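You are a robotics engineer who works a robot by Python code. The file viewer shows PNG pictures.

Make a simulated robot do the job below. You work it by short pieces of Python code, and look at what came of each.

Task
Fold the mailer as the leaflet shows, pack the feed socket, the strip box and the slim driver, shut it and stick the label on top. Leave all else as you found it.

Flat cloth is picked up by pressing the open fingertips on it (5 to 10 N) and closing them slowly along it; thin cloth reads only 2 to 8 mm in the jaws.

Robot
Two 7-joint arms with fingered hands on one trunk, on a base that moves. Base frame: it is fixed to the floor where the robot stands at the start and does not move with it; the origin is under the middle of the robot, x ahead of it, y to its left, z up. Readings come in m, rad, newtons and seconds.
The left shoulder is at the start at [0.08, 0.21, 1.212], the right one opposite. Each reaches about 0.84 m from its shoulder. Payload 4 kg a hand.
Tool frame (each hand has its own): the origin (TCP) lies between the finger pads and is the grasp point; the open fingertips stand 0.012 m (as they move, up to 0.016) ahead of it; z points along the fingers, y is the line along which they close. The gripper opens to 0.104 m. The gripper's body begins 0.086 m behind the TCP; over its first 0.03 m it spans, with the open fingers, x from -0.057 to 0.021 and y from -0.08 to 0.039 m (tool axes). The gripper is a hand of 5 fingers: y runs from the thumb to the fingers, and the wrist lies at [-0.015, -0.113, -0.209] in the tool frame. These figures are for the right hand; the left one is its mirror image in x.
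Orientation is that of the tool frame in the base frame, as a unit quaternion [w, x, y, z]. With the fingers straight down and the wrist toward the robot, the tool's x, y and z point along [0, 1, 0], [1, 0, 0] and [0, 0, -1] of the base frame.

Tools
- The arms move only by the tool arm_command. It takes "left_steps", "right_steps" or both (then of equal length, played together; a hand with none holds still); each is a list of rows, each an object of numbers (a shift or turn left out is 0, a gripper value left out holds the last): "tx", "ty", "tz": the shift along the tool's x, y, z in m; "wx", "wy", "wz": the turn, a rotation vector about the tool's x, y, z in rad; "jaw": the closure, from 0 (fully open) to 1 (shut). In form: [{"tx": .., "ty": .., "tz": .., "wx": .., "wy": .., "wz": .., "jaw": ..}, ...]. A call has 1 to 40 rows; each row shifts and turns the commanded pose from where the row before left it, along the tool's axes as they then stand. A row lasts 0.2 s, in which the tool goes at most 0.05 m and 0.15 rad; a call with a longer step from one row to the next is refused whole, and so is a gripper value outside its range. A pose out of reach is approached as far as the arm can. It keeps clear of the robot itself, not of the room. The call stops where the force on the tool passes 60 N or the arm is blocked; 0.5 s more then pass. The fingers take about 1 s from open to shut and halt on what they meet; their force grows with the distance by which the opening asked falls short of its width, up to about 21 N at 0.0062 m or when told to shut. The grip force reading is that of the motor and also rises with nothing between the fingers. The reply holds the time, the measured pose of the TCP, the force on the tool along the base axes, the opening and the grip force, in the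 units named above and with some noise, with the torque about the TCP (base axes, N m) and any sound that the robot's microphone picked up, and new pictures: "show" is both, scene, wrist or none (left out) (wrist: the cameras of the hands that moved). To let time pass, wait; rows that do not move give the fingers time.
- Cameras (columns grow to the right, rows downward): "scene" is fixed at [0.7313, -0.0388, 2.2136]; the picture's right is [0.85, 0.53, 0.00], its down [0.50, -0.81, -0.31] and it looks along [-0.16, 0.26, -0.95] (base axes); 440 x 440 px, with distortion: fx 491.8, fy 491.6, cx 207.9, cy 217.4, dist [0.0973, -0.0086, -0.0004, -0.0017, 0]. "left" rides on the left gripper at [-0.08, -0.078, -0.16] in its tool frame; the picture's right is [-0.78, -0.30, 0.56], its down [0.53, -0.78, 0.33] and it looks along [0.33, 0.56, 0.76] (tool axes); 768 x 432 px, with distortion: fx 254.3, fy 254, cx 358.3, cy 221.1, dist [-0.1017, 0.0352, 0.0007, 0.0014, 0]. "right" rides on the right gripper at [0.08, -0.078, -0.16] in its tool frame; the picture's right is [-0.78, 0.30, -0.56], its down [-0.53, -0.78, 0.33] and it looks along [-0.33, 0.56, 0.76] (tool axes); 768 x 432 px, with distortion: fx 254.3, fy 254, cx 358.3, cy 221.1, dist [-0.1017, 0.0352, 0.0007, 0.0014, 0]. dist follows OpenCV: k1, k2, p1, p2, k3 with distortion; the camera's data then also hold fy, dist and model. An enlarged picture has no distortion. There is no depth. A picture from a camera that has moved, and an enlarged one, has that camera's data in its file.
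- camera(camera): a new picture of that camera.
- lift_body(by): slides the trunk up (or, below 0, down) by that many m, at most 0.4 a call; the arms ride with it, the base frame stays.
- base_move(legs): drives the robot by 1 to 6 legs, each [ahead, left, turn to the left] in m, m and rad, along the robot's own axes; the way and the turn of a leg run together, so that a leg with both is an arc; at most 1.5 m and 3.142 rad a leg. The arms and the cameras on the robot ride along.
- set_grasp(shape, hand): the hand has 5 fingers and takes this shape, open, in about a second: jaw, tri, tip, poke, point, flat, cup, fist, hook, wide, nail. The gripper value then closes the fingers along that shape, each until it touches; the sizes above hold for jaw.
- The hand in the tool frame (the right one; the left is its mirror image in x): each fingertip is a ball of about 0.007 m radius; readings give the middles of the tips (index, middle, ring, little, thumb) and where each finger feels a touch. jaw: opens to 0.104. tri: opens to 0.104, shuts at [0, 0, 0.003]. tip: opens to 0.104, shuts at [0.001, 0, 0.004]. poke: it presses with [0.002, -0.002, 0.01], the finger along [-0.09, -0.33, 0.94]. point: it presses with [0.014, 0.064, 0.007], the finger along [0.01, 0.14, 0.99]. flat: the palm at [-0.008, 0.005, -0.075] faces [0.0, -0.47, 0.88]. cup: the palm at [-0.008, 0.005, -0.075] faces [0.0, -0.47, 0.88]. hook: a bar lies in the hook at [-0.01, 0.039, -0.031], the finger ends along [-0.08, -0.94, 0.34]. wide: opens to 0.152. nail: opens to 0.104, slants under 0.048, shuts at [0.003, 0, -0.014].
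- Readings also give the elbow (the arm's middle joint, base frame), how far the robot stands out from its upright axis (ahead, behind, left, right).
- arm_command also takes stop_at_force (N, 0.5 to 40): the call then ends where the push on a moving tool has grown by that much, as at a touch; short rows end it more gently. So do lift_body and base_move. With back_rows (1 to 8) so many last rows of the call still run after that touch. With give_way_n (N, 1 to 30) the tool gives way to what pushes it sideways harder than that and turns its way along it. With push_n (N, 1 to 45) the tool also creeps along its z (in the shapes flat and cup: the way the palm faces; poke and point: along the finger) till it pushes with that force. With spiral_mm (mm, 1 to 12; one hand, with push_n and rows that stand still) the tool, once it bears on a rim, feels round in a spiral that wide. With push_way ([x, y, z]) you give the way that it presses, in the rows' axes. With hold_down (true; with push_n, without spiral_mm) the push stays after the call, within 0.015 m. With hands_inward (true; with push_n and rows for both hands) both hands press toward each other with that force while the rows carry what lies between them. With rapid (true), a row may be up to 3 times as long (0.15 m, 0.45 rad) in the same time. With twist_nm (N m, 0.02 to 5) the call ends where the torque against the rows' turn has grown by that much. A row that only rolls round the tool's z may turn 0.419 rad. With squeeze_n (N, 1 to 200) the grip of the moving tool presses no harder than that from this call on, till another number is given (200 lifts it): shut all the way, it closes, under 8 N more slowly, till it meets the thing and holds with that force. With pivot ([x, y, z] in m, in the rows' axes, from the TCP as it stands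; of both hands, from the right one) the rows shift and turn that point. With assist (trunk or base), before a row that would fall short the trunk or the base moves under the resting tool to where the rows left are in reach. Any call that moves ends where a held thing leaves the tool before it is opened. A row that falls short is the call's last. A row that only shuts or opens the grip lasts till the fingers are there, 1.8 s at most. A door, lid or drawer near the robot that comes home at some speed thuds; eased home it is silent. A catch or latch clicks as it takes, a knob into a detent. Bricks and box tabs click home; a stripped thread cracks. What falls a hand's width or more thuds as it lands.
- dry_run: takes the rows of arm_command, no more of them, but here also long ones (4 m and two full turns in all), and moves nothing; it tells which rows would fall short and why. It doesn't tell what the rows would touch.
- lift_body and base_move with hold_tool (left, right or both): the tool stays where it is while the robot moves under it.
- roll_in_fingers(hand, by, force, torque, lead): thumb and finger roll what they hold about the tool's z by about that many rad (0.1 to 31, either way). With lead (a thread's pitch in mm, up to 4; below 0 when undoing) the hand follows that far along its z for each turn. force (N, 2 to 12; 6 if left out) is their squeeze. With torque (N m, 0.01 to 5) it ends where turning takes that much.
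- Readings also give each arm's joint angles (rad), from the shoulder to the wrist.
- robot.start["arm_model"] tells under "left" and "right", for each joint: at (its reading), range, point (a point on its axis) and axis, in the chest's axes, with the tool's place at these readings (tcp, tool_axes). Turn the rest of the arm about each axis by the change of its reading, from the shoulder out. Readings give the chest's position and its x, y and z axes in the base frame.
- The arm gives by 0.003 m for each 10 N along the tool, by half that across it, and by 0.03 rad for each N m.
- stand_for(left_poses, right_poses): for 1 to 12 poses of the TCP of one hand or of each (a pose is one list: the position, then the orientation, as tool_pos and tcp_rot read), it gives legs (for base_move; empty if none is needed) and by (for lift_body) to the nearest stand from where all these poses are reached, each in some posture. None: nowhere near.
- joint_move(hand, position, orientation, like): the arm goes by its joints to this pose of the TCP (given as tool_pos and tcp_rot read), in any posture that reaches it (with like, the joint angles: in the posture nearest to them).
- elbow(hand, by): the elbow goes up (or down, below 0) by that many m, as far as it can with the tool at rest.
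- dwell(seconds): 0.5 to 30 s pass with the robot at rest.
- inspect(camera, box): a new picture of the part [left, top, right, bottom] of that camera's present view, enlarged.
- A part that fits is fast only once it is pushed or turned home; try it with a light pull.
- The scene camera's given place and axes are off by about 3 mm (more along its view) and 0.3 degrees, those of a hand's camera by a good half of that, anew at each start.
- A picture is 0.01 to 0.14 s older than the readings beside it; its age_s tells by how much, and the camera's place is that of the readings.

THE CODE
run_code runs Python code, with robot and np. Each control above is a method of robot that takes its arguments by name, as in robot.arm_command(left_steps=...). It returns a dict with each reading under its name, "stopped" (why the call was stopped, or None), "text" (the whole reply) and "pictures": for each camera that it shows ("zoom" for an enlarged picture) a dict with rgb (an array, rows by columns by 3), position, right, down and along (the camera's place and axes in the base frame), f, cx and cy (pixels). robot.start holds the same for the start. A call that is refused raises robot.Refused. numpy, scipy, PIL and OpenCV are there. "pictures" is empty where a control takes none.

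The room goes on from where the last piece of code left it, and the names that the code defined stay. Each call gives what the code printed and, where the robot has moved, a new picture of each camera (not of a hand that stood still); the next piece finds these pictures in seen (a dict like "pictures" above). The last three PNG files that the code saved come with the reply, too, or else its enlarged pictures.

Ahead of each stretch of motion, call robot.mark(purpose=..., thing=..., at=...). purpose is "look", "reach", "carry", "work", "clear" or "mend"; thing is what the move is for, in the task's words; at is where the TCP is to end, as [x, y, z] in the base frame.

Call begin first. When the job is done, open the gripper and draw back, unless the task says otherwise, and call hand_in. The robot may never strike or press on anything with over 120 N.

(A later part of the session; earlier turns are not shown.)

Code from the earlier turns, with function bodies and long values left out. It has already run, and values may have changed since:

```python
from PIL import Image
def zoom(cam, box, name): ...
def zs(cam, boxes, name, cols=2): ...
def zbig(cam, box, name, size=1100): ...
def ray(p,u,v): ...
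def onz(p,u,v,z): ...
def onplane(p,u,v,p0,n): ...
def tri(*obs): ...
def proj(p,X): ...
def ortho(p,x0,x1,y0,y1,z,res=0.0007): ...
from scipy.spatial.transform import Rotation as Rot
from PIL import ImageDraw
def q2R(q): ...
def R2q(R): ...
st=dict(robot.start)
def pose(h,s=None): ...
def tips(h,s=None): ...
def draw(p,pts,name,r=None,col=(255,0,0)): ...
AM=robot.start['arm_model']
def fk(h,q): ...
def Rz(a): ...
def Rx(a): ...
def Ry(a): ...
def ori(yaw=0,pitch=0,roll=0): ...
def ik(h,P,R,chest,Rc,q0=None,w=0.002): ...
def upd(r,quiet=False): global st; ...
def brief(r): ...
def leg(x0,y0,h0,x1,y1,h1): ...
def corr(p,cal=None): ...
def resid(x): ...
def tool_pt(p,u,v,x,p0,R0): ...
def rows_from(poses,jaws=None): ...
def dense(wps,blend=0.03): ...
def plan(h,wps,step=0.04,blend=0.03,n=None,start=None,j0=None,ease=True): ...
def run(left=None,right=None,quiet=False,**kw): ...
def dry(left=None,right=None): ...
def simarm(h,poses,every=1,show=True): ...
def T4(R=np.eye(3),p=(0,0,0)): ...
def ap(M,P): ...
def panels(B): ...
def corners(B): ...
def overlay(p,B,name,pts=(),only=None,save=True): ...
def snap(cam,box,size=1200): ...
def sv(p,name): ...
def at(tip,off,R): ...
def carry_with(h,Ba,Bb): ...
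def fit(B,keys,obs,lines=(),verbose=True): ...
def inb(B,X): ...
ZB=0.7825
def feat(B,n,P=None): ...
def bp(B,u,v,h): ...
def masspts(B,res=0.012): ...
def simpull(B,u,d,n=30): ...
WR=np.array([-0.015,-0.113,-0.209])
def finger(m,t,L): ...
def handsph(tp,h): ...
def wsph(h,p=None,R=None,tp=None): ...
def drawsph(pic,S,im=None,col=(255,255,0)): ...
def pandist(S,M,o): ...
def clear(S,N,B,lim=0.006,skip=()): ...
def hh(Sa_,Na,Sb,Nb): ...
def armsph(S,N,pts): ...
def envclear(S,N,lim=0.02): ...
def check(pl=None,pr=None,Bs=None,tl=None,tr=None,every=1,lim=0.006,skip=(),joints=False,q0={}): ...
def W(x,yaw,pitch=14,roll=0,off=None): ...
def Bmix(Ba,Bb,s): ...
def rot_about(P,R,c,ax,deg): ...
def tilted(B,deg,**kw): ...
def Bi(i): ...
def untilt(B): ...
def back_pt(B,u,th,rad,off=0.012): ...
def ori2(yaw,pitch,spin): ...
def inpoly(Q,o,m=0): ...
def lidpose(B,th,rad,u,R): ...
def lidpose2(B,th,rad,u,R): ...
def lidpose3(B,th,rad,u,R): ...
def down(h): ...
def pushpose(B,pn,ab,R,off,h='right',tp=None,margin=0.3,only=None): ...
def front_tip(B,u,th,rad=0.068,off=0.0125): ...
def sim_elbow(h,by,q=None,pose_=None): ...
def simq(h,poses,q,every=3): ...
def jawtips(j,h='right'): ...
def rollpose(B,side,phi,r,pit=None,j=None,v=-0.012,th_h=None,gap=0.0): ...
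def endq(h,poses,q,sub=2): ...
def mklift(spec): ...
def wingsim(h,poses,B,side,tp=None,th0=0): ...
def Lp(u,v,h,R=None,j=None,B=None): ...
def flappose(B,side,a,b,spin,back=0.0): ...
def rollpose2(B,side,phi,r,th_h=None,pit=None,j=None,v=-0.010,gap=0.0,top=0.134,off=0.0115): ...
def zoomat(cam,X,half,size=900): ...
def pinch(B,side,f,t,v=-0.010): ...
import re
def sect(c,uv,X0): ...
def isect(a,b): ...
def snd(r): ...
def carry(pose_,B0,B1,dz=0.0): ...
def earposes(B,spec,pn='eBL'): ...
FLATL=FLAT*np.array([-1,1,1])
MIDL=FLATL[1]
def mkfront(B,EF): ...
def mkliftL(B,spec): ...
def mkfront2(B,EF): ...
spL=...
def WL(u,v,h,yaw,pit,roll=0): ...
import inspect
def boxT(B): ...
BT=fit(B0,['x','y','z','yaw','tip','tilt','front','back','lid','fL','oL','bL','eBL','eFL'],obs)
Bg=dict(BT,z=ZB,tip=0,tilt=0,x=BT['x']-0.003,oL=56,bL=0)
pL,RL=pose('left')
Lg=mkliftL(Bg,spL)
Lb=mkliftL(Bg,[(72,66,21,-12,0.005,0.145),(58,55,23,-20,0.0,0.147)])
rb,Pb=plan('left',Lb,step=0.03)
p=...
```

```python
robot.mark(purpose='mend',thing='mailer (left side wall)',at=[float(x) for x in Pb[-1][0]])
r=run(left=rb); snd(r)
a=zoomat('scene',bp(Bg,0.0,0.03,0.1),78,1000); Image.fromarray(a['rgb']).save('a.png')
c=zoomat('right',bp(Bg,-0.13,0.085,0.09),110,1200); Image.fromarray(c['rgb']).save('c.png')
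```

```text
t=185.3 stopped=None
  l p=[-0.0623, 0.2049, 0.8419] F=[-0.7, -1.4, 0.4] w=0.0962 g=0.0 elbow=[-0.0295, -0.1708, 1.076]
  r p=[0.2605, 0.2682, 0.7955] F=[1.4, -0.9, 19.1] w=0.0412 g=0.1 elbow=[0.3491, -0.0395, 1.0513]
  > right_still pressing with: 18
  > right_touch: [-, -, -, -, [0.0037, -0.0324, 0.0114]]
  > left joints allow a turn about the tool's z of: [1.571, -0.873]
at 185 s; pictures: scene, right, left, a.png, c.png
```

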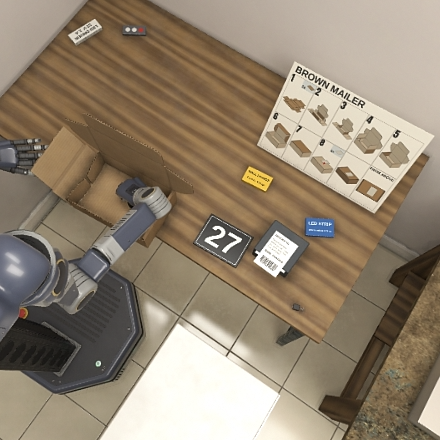

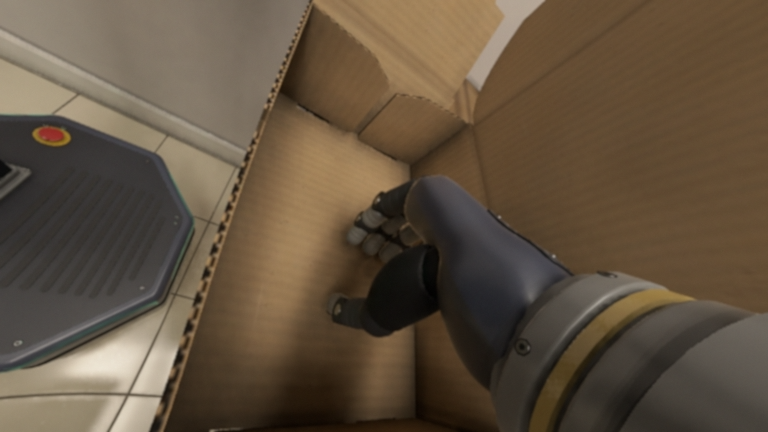

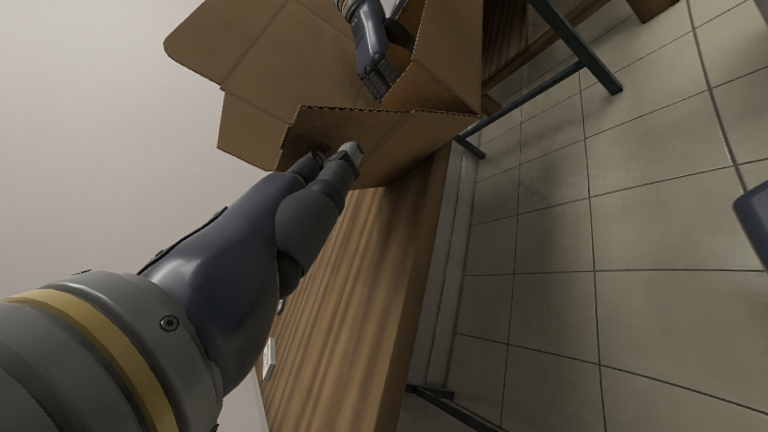

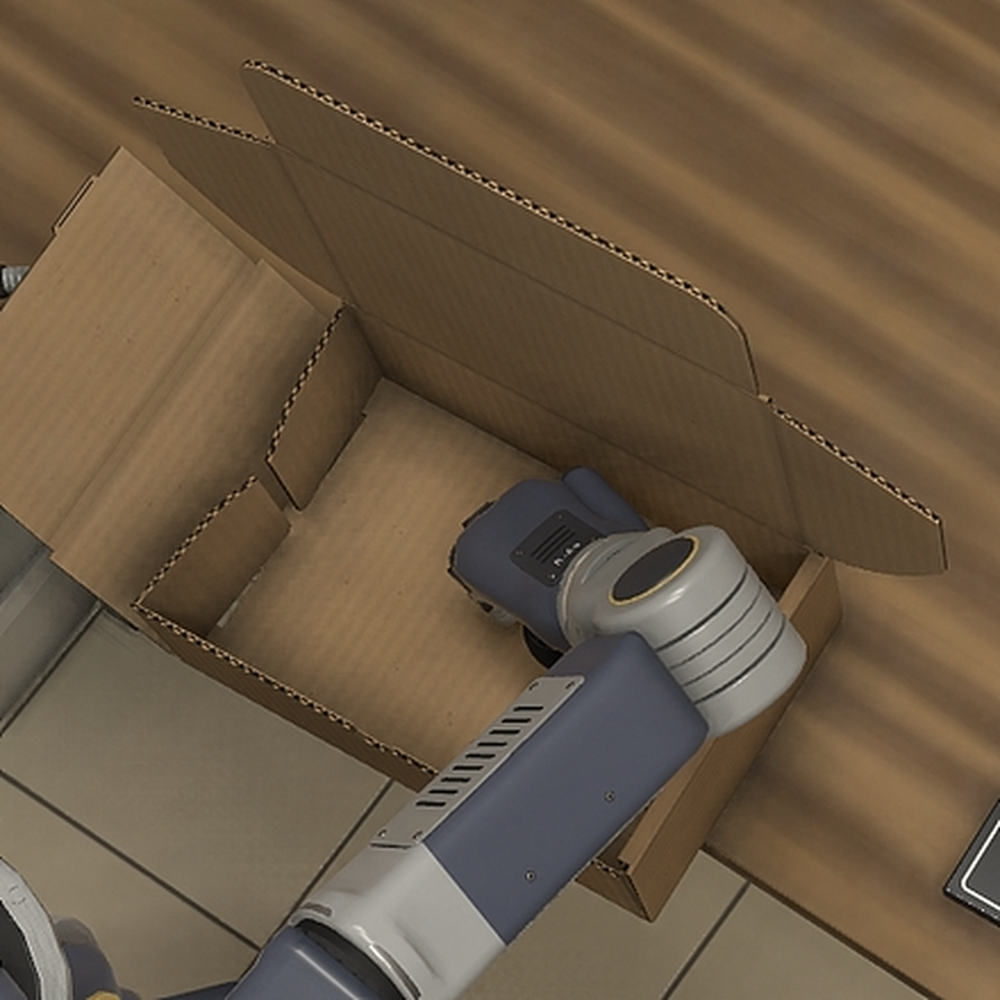

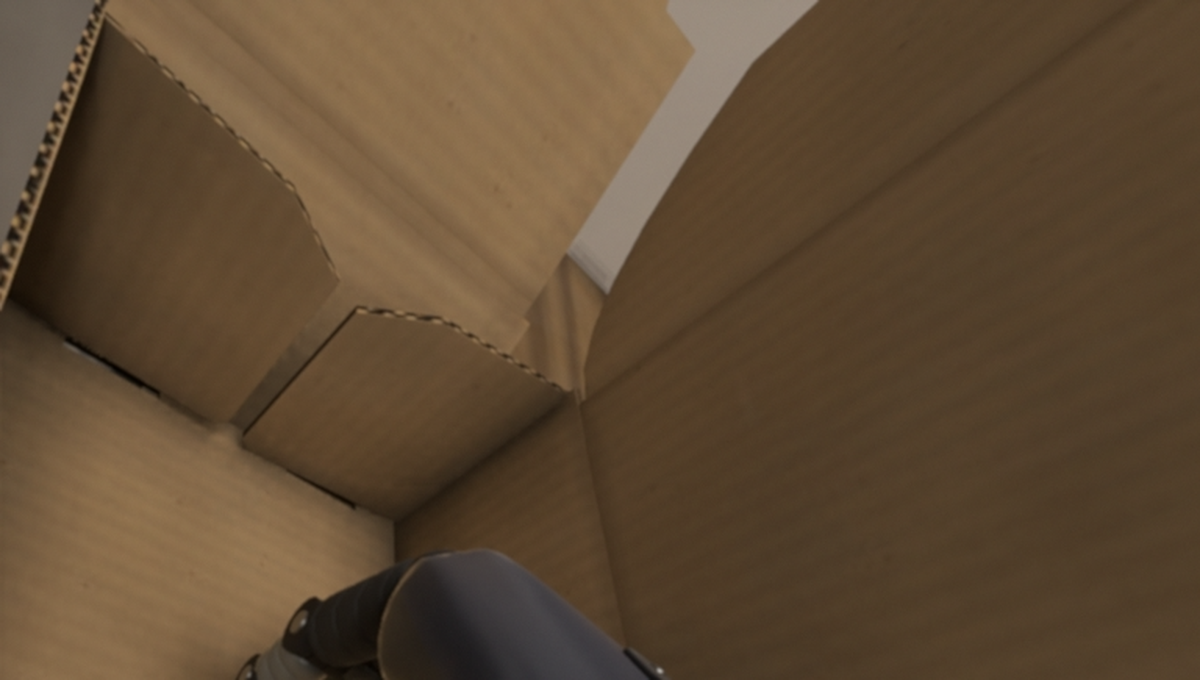

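```python
obs=[(a,'flapL.m',135,99),(a,'lidL.m',273,141),(a,'lidR.m',767,399),(a,'flapR.m',940,522),(a,'flapR2.m',946,569),(a,'LtipFar',122,147),(a,'LshNear',50,555),(a,'LshFar',262,258),(a,'frontL.m',135,604),(a,'baseBL',384,377),(a,'earBL.m',268,461),(a,'earFL.m',256,477),(a,'eBLh.m',341,307),(a,'frontR.m',624,872),
(c,'baseBL',394,521),(c,'hingeL',583,402),(c,'LshFar',529,323),(c,'earBL',358,309),(c,'earFL',339,278),(c,'LtipFar',694,50),(c,'flapL2',752,67)]
BG=fit(Bg,['x','y','yaw','tip','front','back','lid','fL','fR','oL','bL','eBL','eFL'],obs)
overlay(a,BG,'a.png');overlay(c,BG,'c.png')
P=panels(BG)
for ab in [(.018,.04),(.04,.061),(.069,.079)]: print(inb(BG,ap(P['fL'][0],[ab[0],ab[1],0])).round(4))
S,N=wsph('right')
Q=ap(np.linalg.inv(P['lid'][0]),S[:,:3]); g=Q[:,2]-S[:,3]
for i in np.argsort(g)[:8]: print(N[i],Q[i].round(3),g[i].round(4))
print([inb(BG,t).round(3) for t in tips('right')])
```

```text
{'x': 0.2384, 'y': 0.2603, 'yaw': 2.9016, 'tip': 0.0478, 'front': 89.5734, 'back': 91.824, 'lid': 0.7566, 'fL': 0.6466, 'fR': 1.936, 'oL': 56.2914, 'bL': 0.7513, 'eBL': 94.5737, 'eFL': 95.3562} res mm [ 0.5  0.5 -1.9 -0.5  1.5  0.3  0.6  0.3  1.4  0.7  0.9 -0.8  1.   1.  -0.  -0.6 -0.9 -0.  -0.1 -4.7  0.1 -1.5 -0.5 -0.4  0.7 -4.9 -0.3  0.4  0.6 -1.  -2.
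 -0.3 -0.6 -2.7 -2.4  0.5 -3.4  1.4 -0.7 -1.6 -5.9  2. ]
[-0.162   0.0844  0.1049]
[-0.183   0.0831  0.1269]
[-0.201   0.0816  0.1558]
lit [-0.003 -0.027  0.027] 0.0168
lit [-0.003 -0.027  0.027] 0.0168
lit [ 0.006 -0.019  0.027] 0.0174
lit [ 0.016 -0.012  0.028] 0.018
lit [ 0.025 -0.004  0.029] 0.0185
palm [0.021 0.005 0.036] 0.0188
lit [-0.003 -0.038  0.028] 0.0192
lit [-0.003 -0.048  0.03 ] 0.0215
[array([-0.007,  0.009,  0.01 ]), array([-0.002,  0.024,  0.01 ]), array([0.002, 0.04 , 0.013]), array([0.005, 0.054, 0.026]), array([ 0.051, -0.001,  0.009])]
at 185 s; pictures: a.png, c.png
```

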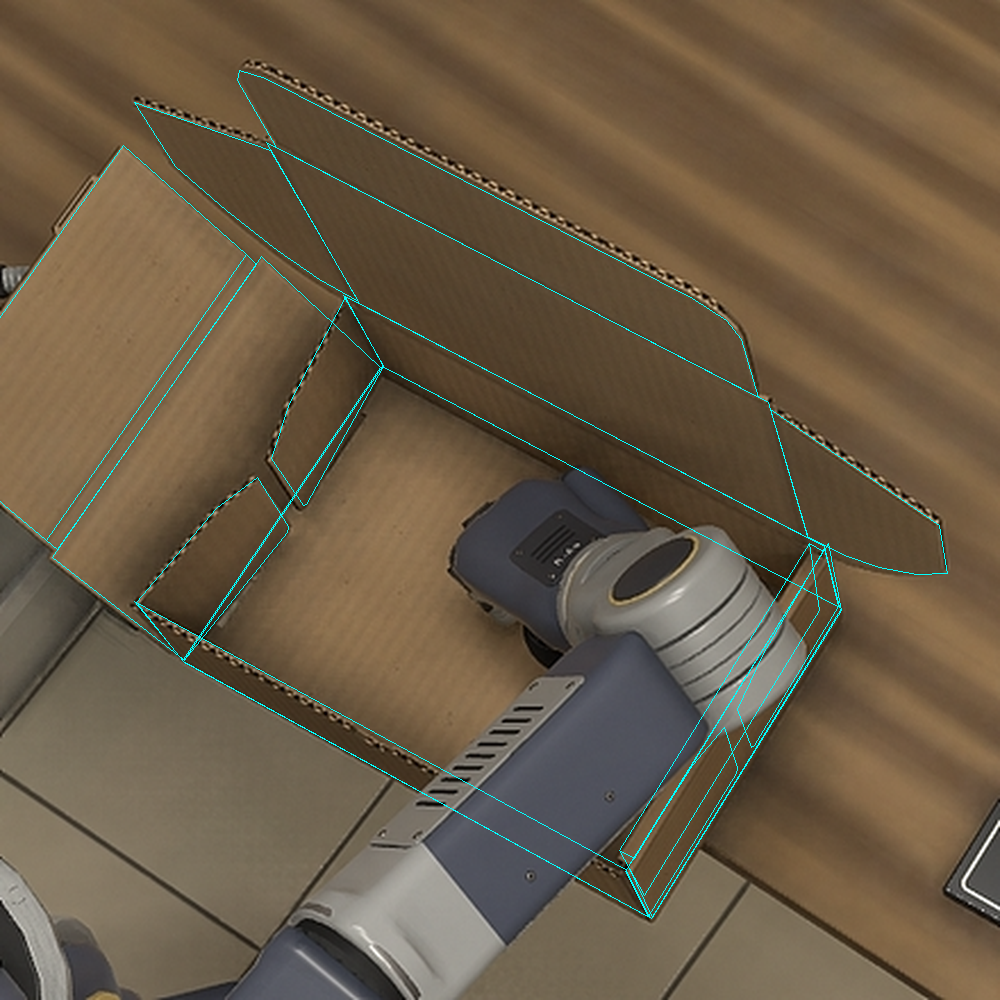

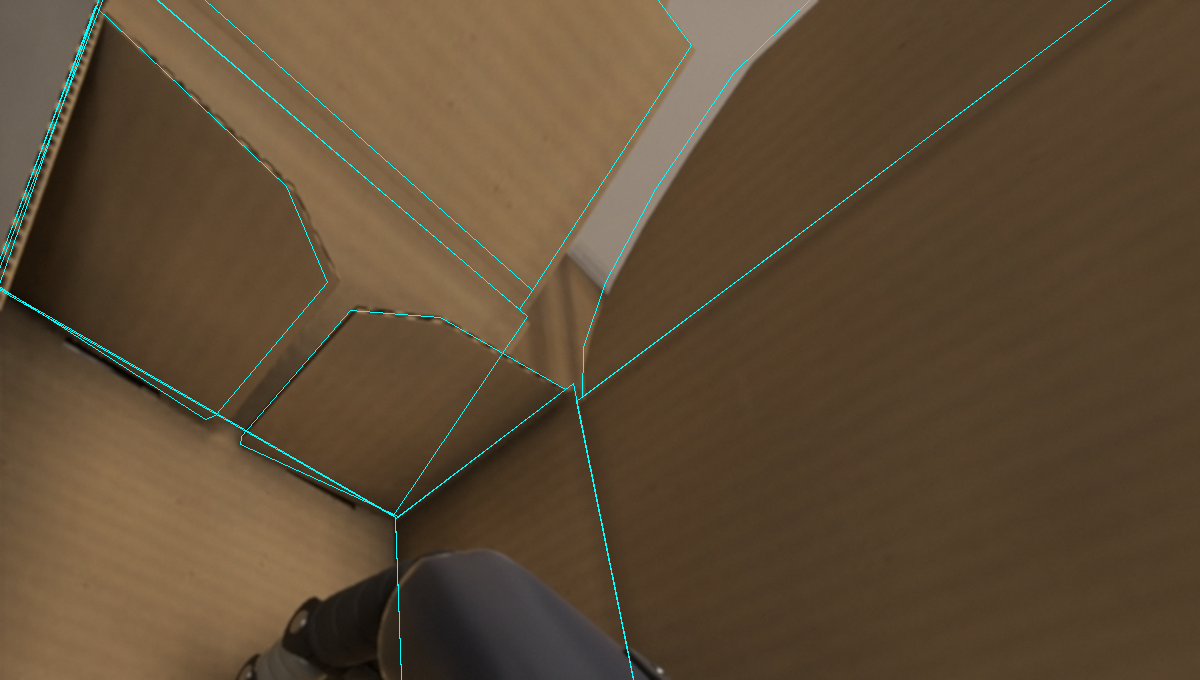

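```python
pR,RR=pose('right'); T=np.array(tips('right')); Tb=boxT(BG)[:3,:3]
piv=(T[1]+T[4])/2-[0,0,0.007]
def leanR(rho,sig):
    D=Tb@Rot.from_rotvec(np.radians([-rho,sig,0])).as_matrix()@Tb.T
    p=piv+D@(pR-piv); R=D@RR; T2=(T-piv)@D.T+piv
    return p,R,T2
for rho,sig in[(0,0),(6,2),(8,3),(9,4),(10,4),(11,5),(12,6)]:
    p,R,T2=leanR(rho,sig); S,N=wsph('right',p,R)
    Q=ap(np.linalg.inv(P['lid'][0]),S[:,:3]); g=Q[:,2]-S[:,3]
    i=N.index('wrist'); j=np.argsort(np.where(np.arange(len(g))<3,1,g))[0]
    print(rho,sig,(T2[:,2]-ZB).round(4),'wrist',Q[i].round(3),g[i].round(4),N[j],g[j].round(4))
print(RR.T@(piv-pR))
w=zoomat('scene',S[0,:3],28,900)
Sw,_=wsph('right'); im=overlay(w,BG,'a.png',save=False); d=ImageDraw.Draw(im); cw=corr(w)
for s in Sw[:3]:
    u,v=proj(cw,s[:3]); rr=s[3]*cw['f']/((s[:3]-cw['position'])@cw['along']); d.ellipse([u-rr,v-rr,u+rr,v+rr],outline=(255,0,0))
im.save('a.png')
```

```text
0 0 [0.0096 0.0098 0.0131 0.0261 0.0091] wrist [0.14  0.137 0.089] 0.031 lit 0.0168
6 2 [0.011  0.0093 0.0109 0.0222 0.0094] wrist [0.147 0.133 0.067] 0.0086 palm 0.0101
8 3 [0.0116 0.0093 0.0102 0.0209 0.0094] wrist [0.151 0.13  0.059] 0.0013 palm 0.0073
9 4 [0.0121 0.0095 0.0101 0.0205 0.0091] wrist [0.154 0.127 0.056] -0.0021 palm 0.0059
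10 4 [0.0122 0.0093 0.0096 0.0197 0.0093] wrist [0.154 0.127 0.052] -0.0059 palm 0.0045
11 5 [0.0127 0.0095 0.0094 0.0192 0.0091] wrist [0.158 0.124 0.049] -0.0092 palm 0.0032
12 6 [0.0132 0.0097 0.0093 0.0187 0.0088] wrist [0.162 0.121 0.045] -0.0126 palm 0.0019
[-0.0054 -0.0006  0.0105]
at 185 s; pictures: a.png
```

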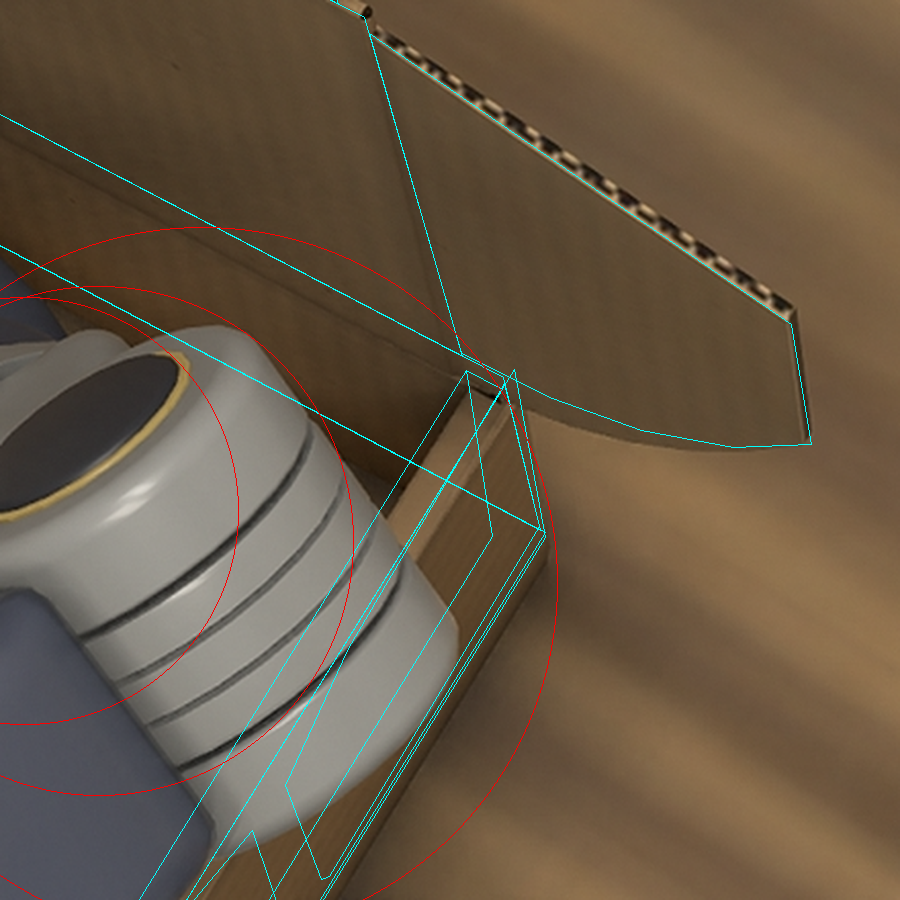

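```python
ch=np.array(st['chest position']); Rc=np.array(st['chest axes']).T
out=fk('right',np.array(st['right_joint angles'])) if fk.__code__.co_argcount==2 else None
print(out)
```

```text
(array([ 0.404, -0.105, -0.556]), array([[-0.9749,  0.2223,  0.0087],
       [ 0.2225,  0.9747,  0.0226],
       [-0.0035,  0.024 , -0.9997]]), array([[ 0.0774, -0.2106,  0.0702],
       [ 0.0776, -0.2106,  0.0002],
       [ 0.0893, -0.2051, -0.0889],
       [ 0.0972, -0.1896, -0.2991],
       [ 0.1945, -0.2019, -0.3021],
       [ 0.3917, -0.2236, -0.3495],
       [ 0.4015, -0.1812, -0.4044]]))
at 185 s; pictures: none, as the robot has not moved
```

```python
def axes(h,q):
    m=AM[h]; R=np.eye(3); A=[]
    for i in range(7):
        a=R@np.array(m['axis'][i]); a=a/np.linalg.norm(a); A.append(a)
        R=Rot.from_rotvec(a*(q[i]-m['at'][i])).as_matrix()@R
    return np.array(A)
def drum(h,p,R,q,rad=0.034,hl=0.043):
    ax=Rc@axes(h,q)[5]; c0=p+R@(WR*[1 if h=='right' else -1,1,1]); e1=np.cross(ax,[0,1,0]);e1/=np.linalg.norm(e1);e2=np.cross(ax,e1)
    t=np.linspace(0,2*np.pi,37)[:,None]
    return np.vstack([c0+s*hl*ax+rad*(np.cos(t)*e1+np.sin(t)*e2) for s in(-1,1)]),ax
qR=np.array(st['right_joint angles'])
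Dr,ax=drum('right',pR,RR,qR); print(ax)
w=zoomat('scene',Sw[0,:3],28,900); cw=corr(w); im=Image.fromarray(w['rgb']); d=ImageDraw.Draw(im)
for k in(0,37): d.line([tuple(proj(cw,X)) for X in Dr[k:k+37]],fill=(255,0,0))
im.save('a.png')
for rho,sig in[(0,0),(10,4),(12,6),(13,6),(14,7),(15,8),(16,8)]:
    p,R,T2=leanR(rho,sig); q,e,_=ik('right',p,R,ch,Rc,qR); Dr,_=drum('right',p,R,q)
    Q=ap(np.linalg.inv(P['lid'][0]),Dr); S,N=wsph('right',p,R); Qs=ap(np.linalg.inv(P['lid'][0]),S[:,:3]); g=Qs[:,2]-S[:,3]; j=np.argsort(np.where(np.arange(len(g))<1,1,g))[:2]
    print(rho,sig,(T2[:,2]-ZB).round(4),Q[Q[:,2].argmin()].round(4),[(N[k],g[k].round(4)) for k in j],q.round(2))
```

```text
[ 0.752  -0.2253 -0.6195]
0 0 [0.0096 0.0098 0.0131 0.0261 0.0091] [0.1154 0.1565 0.0439] [('lit', np.float64(0.0168)), ('lit', np.float64(0.0168))] [-0.43  0.15  0.57  1.2   0.6  -1.32 -1.63]
10 4 [0.0122 0.0093 0.0096 0.0197 0.0093] [0.1342 0.1442 0.0042] [('palm', np.float64(0.0045)), ('lit', np.float64(0.006))] [-0.32  0.3   0.58  1.02  0.53 -1.47 -1.62]
12 6 [0.0132 0.0097 0.0093 0.0187 0.0088] [ 0.1432  0.1379 -0.0035] [('palm', np.float64(0.0019)), ('palm', np.float64(0.0035))] [-0.28  0.34  0.58  0.96  0.52 -1.5  -1.63]
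13 6 [0.0133 0.0095 0.0088 0.0179 0.009 ] [ 0.1432  0.1371 -0.0072] [('palm', np.float64(0.0006)), ('link', np.float64(0.001))] [-0.27  0.35  0.58  0.94  0.51 -1.51 -1.62]
14 7 [0.0138 0.0097 0.0086 0.0173 0.0087] [ 0.1477  0.1336 -0.0109] [('link', np.float64(-0.0017)), ('palm', np.float64(-0.0007))] [-0.25  0.37  0.58  0.91  0.51 -1.53 -1.63]
15 8 [0.0143 0.0098 0.0084 0.0168 0.0084] [ 0.152   0.13   -0.0145] [('link', np.float64(-0.0043)), ('palm', np.float64(-0.002))] [-0.23  0.39  0.57  0.88  0.51 -1.54 -1.63]
16 8 [0.0143 0.0096 0.0079 0.016  0.0086] [ 0.152   0.129  -0.0182] [('link', np.float64(-0.0073)), ('palm', np.float64(-0.0032))] [-0.22  0.4   0.57  0.86  0.5  -1.54 -1.62]
at 185 s; pictures: a.png
```

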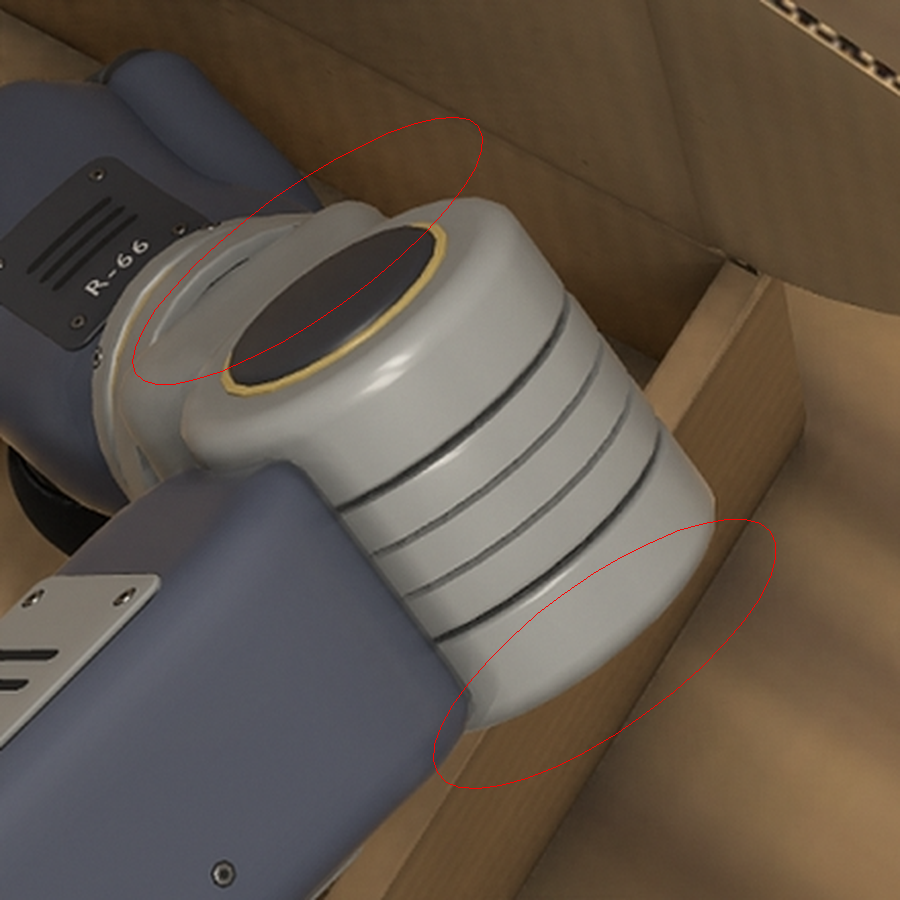

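```python
p,R,T2=leanR(14,6)
rv=Rot.from_matrix(RR.T@R).as_rotvec(); wts=np.array([.14,.24,.24,.2,.12,.06])
rows=[{'wx':float(rv[0]*k),'wy':float(rv[1]*k),'wz':float(rv[2]*k)} for k in wts]
robot.mark(purpose='mend',thing='mailer (lid, out of the side wall\'s way)',at=[float(x) for x in p])
r=run(right=rows,push_n=18,hold_down=True,pivot=[float(x) for x in RR.T@(piv-pR)],push_way=[float(x) for x in R.T@[0,0,-1]]); snd(r)
a0=a; a=zoomat('scene',bp(Bg,0.0,0.03,0.1),78,1000); Image.fromarray(a['rgb']).save('a.png')
Image.fromarray(((a['rgb'].astype(int)+a0['rgb'])//2).astype('uint8')).save('b.png')
c=zoomat('right',bp(BG,-0.13,0.085,0.09),110,1200); Image.fromarray(c['rgb']).save('c.png')
```

```text
t=187.0 stopped=None
  l p=[-0.062, 0.2052, 0.8419] F=[-0.4, 1.1, -0.4] w=0.0962 g=0.0 elbow=[-0.0295, -0.1708, 1.076]
  r p=[0.2621, 0.2709, 0.7973] F=[1.8, -1.8, 18.0] w=0.042 g=0.2 elbow=[0.334, 0.028, 1.0641]
  > right_still pressing with: 18
  > right_touch: [-, -, [-0.0309, 0.0277, 0.0085], -, [-0.0051, -0.0308, 0.0108]]
  > right joints allow a turn about the tool's z of: [3.665, -0.873]
at 187 s; pictures: scene, right, a.png, b.png, c.png
```

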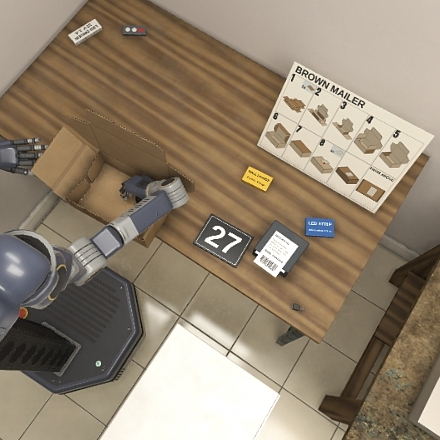

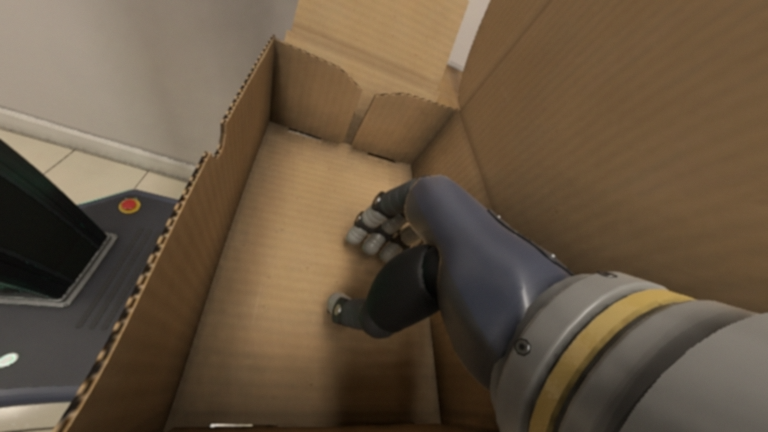

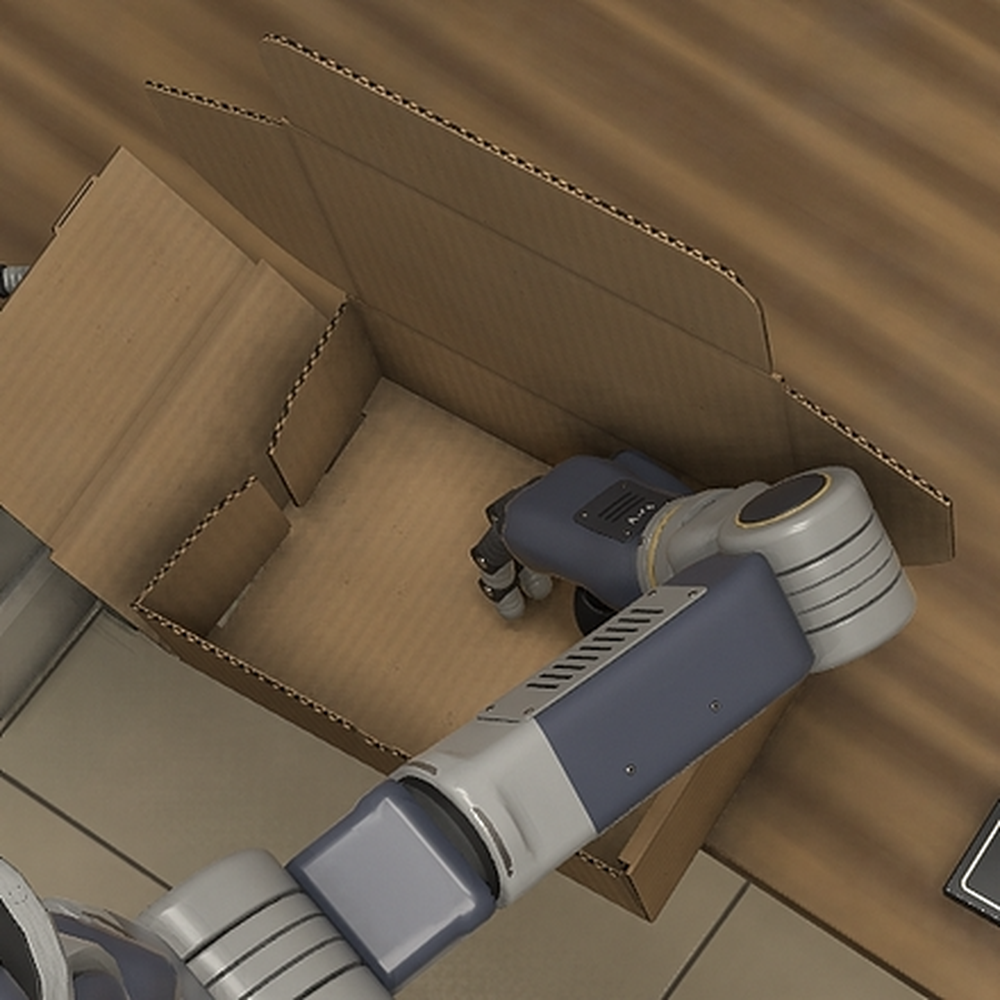

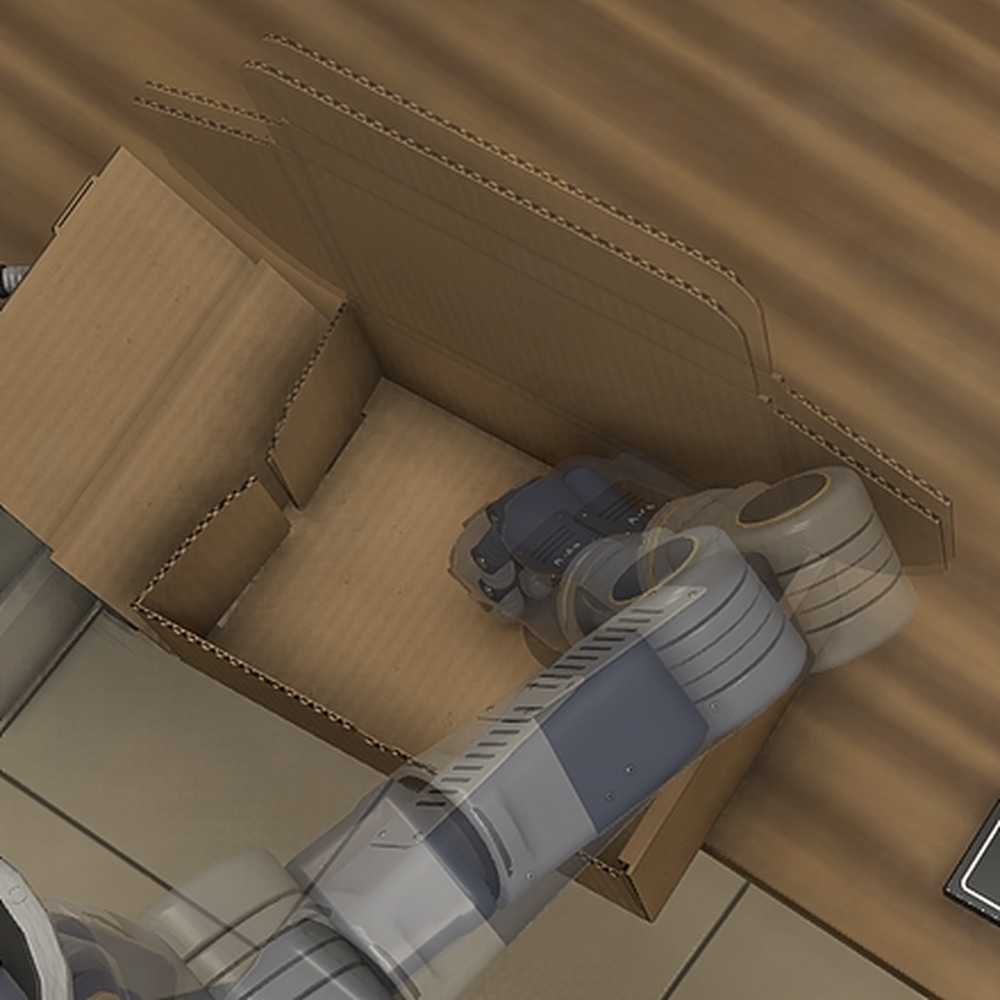

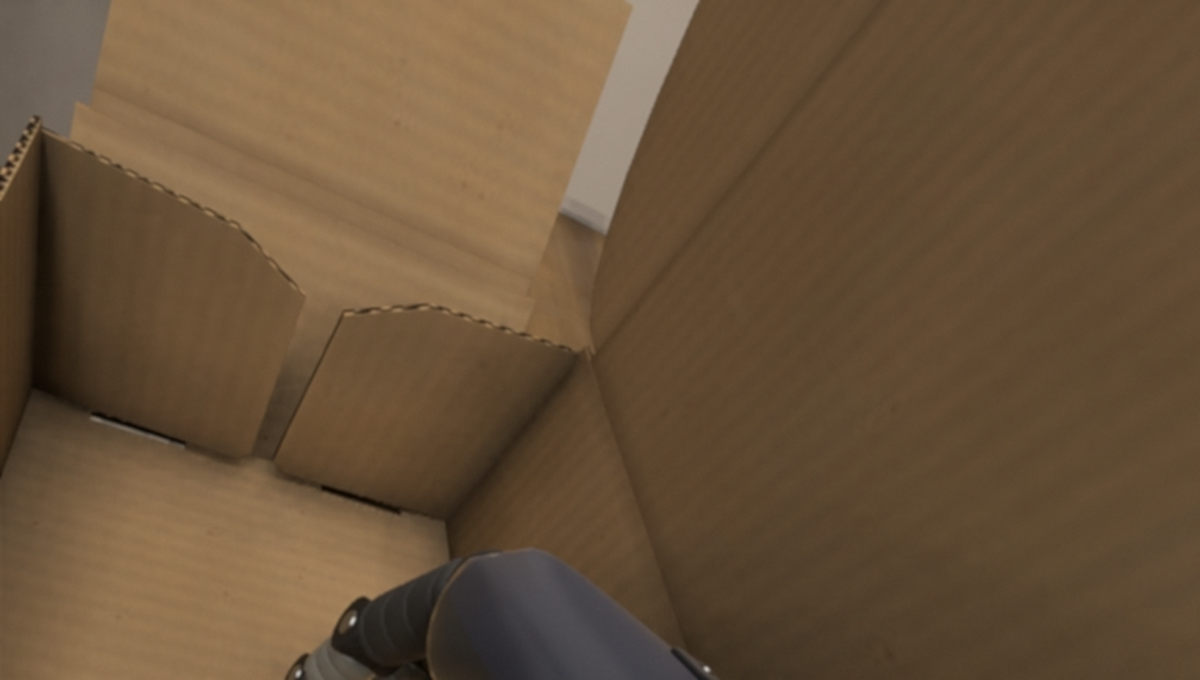

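```python
obs=[(a,'flapL.m',147,83),(a,'lidL.m',286,121),(a,'lidR.m',778,377),(a,'flapR.m',950,504),(a,'flapR2.m',954,556),(a,'eBLh.m',345,300),(a,'earBL.m',271,454),
(c,'hingeL',594,357),(c,'earBL',344,311),(c,'baseBL',446,521),(c,'frontL.m',37,118),(c,'earFL',305,294),(c,'LtipFar',632,3),(c,'LshFar',533,299),(c,'LshNear',76,102),(c,'baseFL',33,387),(a,'frontL.m',135,604),(a,'frontR.m',624,872),(a,'baseBL',384,377)]
BG=fit(dict(BG,tip=0),['x','y','yaw','back','lid','fL','fR','front','oL','eBL'],obs)
P=panels(BG)
for ab in [(.018,.04),(.04,.061),(.069,.079)]: print(inb(BG,ap(P['fL'][0],[ab[0],ab[1],0])).round(4))
Lg=mkliftL(BG,[(72,62,21,-14,0.005,0.147),(85,76,20,-6,0.0,0.153),(90,88,20,0,-0.012,0.158)])
r5,P5=plan('left',Lg,step=0.026)
print(len(r5))
for p,R in P5: print(p.round(3),inb(BG,p+R@MIDL).round(3))
Q5,e=endq('left',P5,np.array(st['left_joint angles'])); print(Q5[-1].round(2),e)
check(P5[-3:],None,dict(BG,oL=89),tl=FLATL,every=2,joints=True,q0={'left':Q5[-3]});
dry(left=r5);
```

```text
{'x': 0.2384, 'y': 0.2613, 'yaw': 3.0439, 'back': 89.9532, 'lid': 0.289, 'fL': 0.271, 'fR': 2.3971, 'front': 89.2401, 'oL': 56.3572, 'eBL': 94.713} res mm [ 0.2  0.2 -2.  -0.3  2.3  0.3  0.6  0.1  0.9  0.8  0.5 -4.4 -0.2 -1.4 -1.  -0.  -0.6  2.5  2.  -1.4 -0.6 -0.5 -1.1  2.3 -0.2  0.4  0.7 -1.7  0.3 -1.4 -3.
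 -0.8 -0.6  0.   0.3 -0.2  0.2 -5.2]
[-0.162   0.0882  0.105 ]
[-0.183  0.088  0.127]
[-0.201   0.0878  0.156 ]
11
[-0.062  0.205  0.842] [-0.222 -0.001  0.12 ]
[-0.056  0.206  0.846] [-0.216  0.001  0.123]
[-0.042  0.209  0.853] [-0.202  0.003  0.13 ]
[-0.029  0.212  0.861] [-0.187  0.004  0.137]
[-0.02   0.215  0.867] [-0.176  0.004  0.142]
[-0.013  0.217  0.871] [-0.167  0.002  0.146]
[-0.007  0.219  0.875] [-0.16   0.001  0.149]
[-0.002  0.221  0.879] [-0.153 -0.002  0.152]
[0.001 0.221 0.881] [-0.148 -0.005  0.155]
[0.004 0.222 0.883] [-0.145 -0.009  0.156]
[0.006 0.222 0.885] [-0.143 -0.011  0.158]
[0.007 0.222 0.885] [-0.142 -0.012  0.158]
[-0.01  0.1   0.45  1.38  0.9  -1.81 -1.85] 2.808404482073713e-06
0 midtip-idx 150  | L: iL/midtip(out)1  [-0.01  0.05  0.45  1.42  0.93 -1.75 -1.85] | R: base/midtip(in)3 base/ringtip(in)2 base/thumbtip(in)3 back/palm(in)3 back/lit(in)5 lid/wrist(in)6 lid/palm(in)5 fR/wrist(in)-11 TABLE/ringtip 5 
2 midtip-idx 149  | L: iL/midtip(out)-3  [-0.01  0.1   0.45  1.38  0.9  -1.81 -1.85]
every row is in reach
at 187 s; pictures: scene
```

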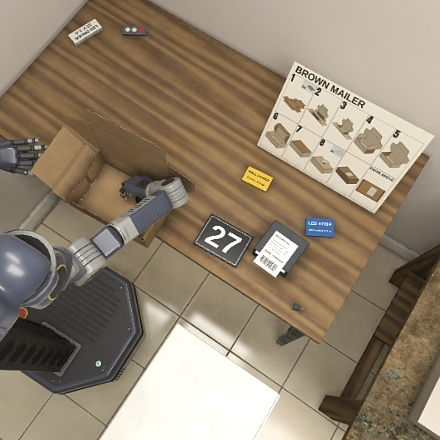

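```python
robot.mark(purpose='work',thing='mailer (left side wall up)',at=[float(x) for x in P5[-1][0]])
r=run(left=r5,stop_at_force=7); snd(r)
a=zoomat('scene',bp(Bg,0.0,0.03,0.1),78,1000); Image.fromarray(a['rgb']).save('a.png')
c=zoomat('right',bp(BG,-0.13,0.0,0.09),120,1200); Image.fromarray(c['rgb']).save('c.png')
```

```text
t=191.2 stopped=None
  l p=[0.0055, 0.2235, 0.8874] F=[-0.6, 1.0, 0.4] w=0.0 g=0.0 elbow=[-0.0419, -0.0498, 1.0527]
  r p=[0.262, 0.2713, 0.7968] F=[1.1, -3.1, 17.9] w=0.0422 g=0.0 elbow=[0.334, 0.028, 1.0641]
  > left_touch: [-, [0.0064, 0.1189, -0.0252], -, -, -]
  > right_still pressing with: 18
  > right_touch: [-, -, [-0.032, 0.0284, 0.0079], -, [-0.0068, -0.0307, 0.0113]]
  > left joints allow a turn about the tool's z of: [2.269, -3.316]
at 191 s; pictures: scene, left, a.png, c.png
```

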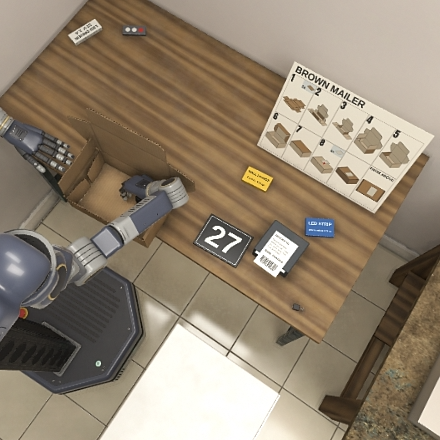

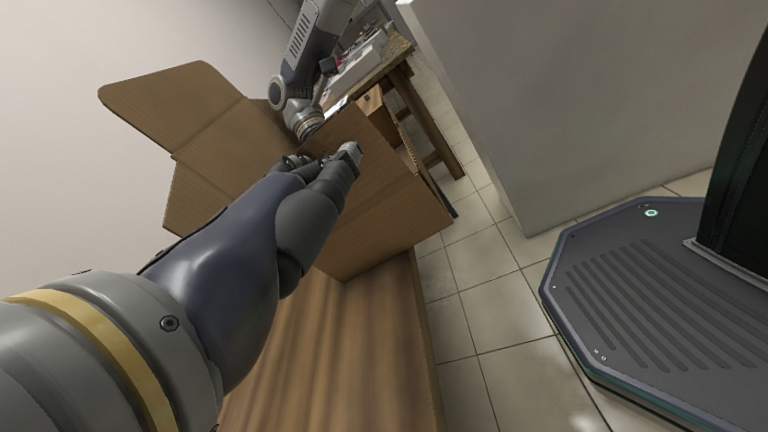

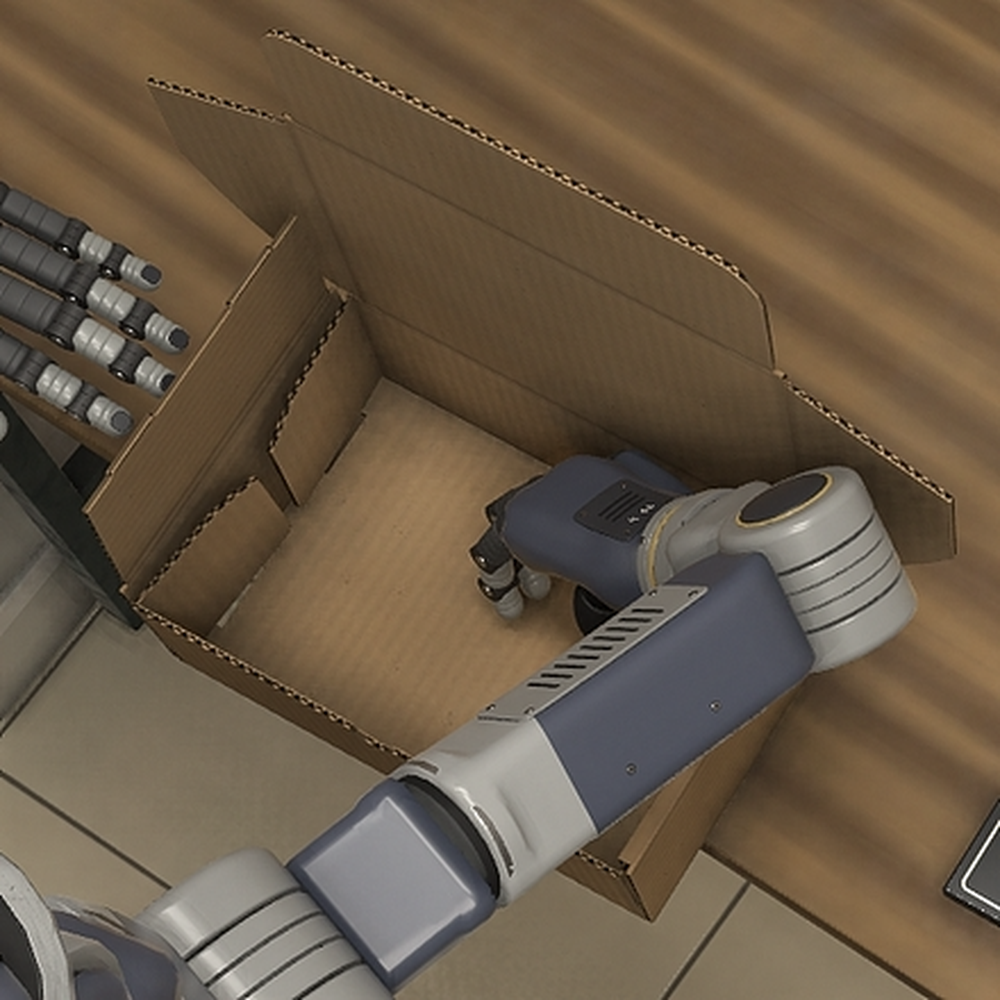

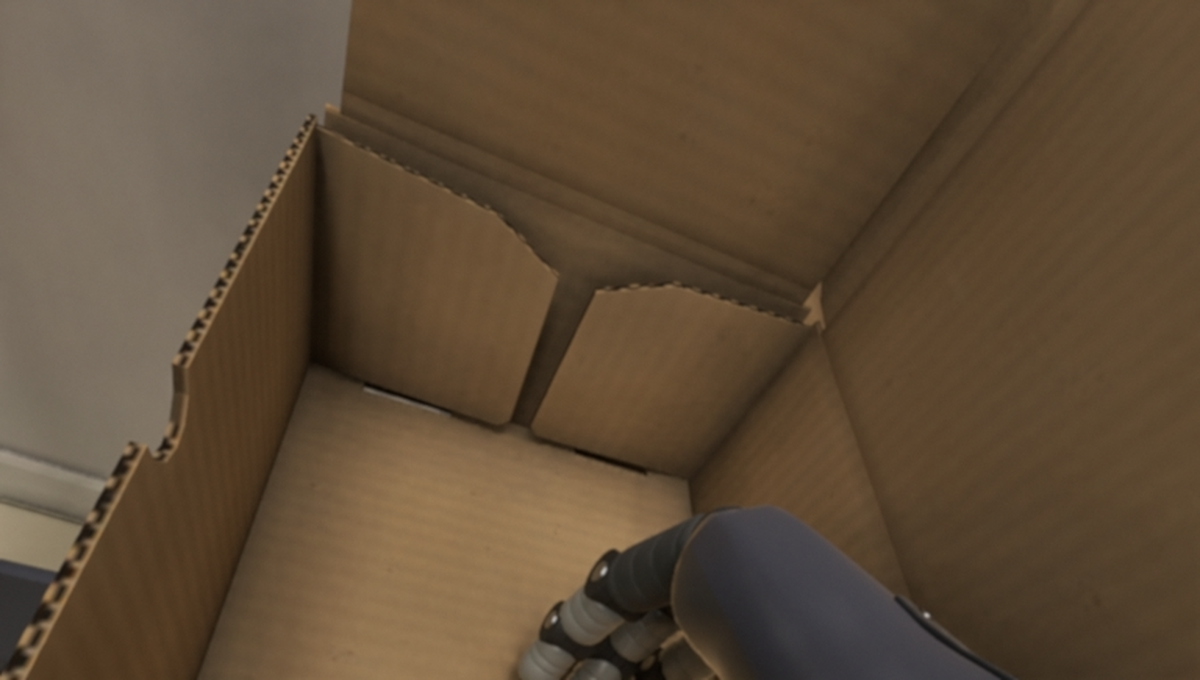

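```python
import linecache
ks=sorted([k for k in linecache.cache if re.fullmatch(r'code\d+',k)],key=lambda s:int(s[4:]))
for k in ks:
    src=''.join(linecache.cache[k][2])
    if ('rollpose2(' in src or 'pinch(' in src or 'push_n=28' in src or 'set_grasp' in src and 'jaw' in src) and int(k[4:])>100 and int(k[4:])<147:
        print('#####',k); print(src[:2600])
```

```text
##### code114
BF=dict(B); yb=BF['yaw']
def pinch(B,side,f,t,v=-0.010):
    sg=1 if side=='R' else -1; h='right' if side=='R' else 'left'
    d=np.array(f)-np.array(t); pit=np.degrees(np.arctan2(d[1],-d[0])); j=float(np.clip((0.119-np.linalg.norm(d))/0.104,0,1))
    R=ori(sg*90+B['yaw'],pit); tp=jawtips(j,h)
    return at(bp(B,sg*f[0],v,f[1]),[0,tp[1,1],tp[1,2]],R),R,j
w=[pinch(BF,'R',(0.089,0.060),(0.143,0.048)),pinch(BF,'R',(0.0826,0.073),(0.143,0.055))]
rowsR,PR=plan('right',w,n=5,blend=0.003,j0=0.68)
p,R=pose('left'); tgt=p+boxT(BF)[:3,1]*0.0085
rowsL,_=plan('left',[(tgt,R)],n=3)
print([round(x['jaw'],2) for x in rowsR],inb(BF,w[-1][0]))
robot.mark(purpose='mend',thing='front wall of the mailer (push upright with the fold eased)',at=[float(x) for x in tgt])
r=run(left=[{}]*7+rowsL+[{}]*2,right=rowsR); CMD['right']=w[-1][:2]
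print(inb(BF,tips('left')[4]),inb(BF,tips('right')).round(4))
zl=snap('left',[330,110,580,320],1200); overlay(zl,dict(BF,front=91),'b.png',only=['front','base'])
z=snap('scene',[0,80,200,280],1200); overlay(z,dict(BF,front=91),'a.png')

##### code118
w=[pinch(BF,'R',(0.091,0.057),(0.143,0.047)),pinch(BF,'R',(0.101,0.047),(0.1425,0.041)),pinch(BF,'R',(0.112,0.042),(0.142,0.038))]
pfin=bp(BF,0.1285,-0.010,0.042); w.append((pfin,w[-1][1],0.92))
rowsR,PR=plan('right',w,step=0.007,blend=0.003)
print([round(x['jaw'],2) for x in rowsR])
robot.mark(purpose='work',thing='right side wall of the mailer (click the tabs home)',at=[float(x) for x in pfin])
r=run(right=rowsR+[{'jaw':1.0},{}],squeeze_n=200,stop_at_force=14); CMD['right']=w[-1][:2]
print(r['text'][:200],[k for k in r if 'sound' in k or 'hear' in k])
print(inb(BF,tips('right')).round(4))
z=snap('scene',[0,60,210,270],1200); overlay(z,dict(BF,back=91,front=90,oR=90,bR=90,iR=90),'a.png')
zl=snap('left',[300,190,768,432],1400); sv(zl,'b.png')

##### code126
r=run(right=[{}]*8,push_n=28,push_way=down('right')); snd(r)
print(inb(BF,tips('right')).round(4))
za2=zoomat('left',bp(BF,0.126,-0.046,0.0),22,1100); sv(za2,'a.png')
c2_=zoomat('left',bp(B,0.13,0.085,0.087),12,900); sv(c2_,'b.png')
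at 191 s; pictures: none, as the robot has not moved
```

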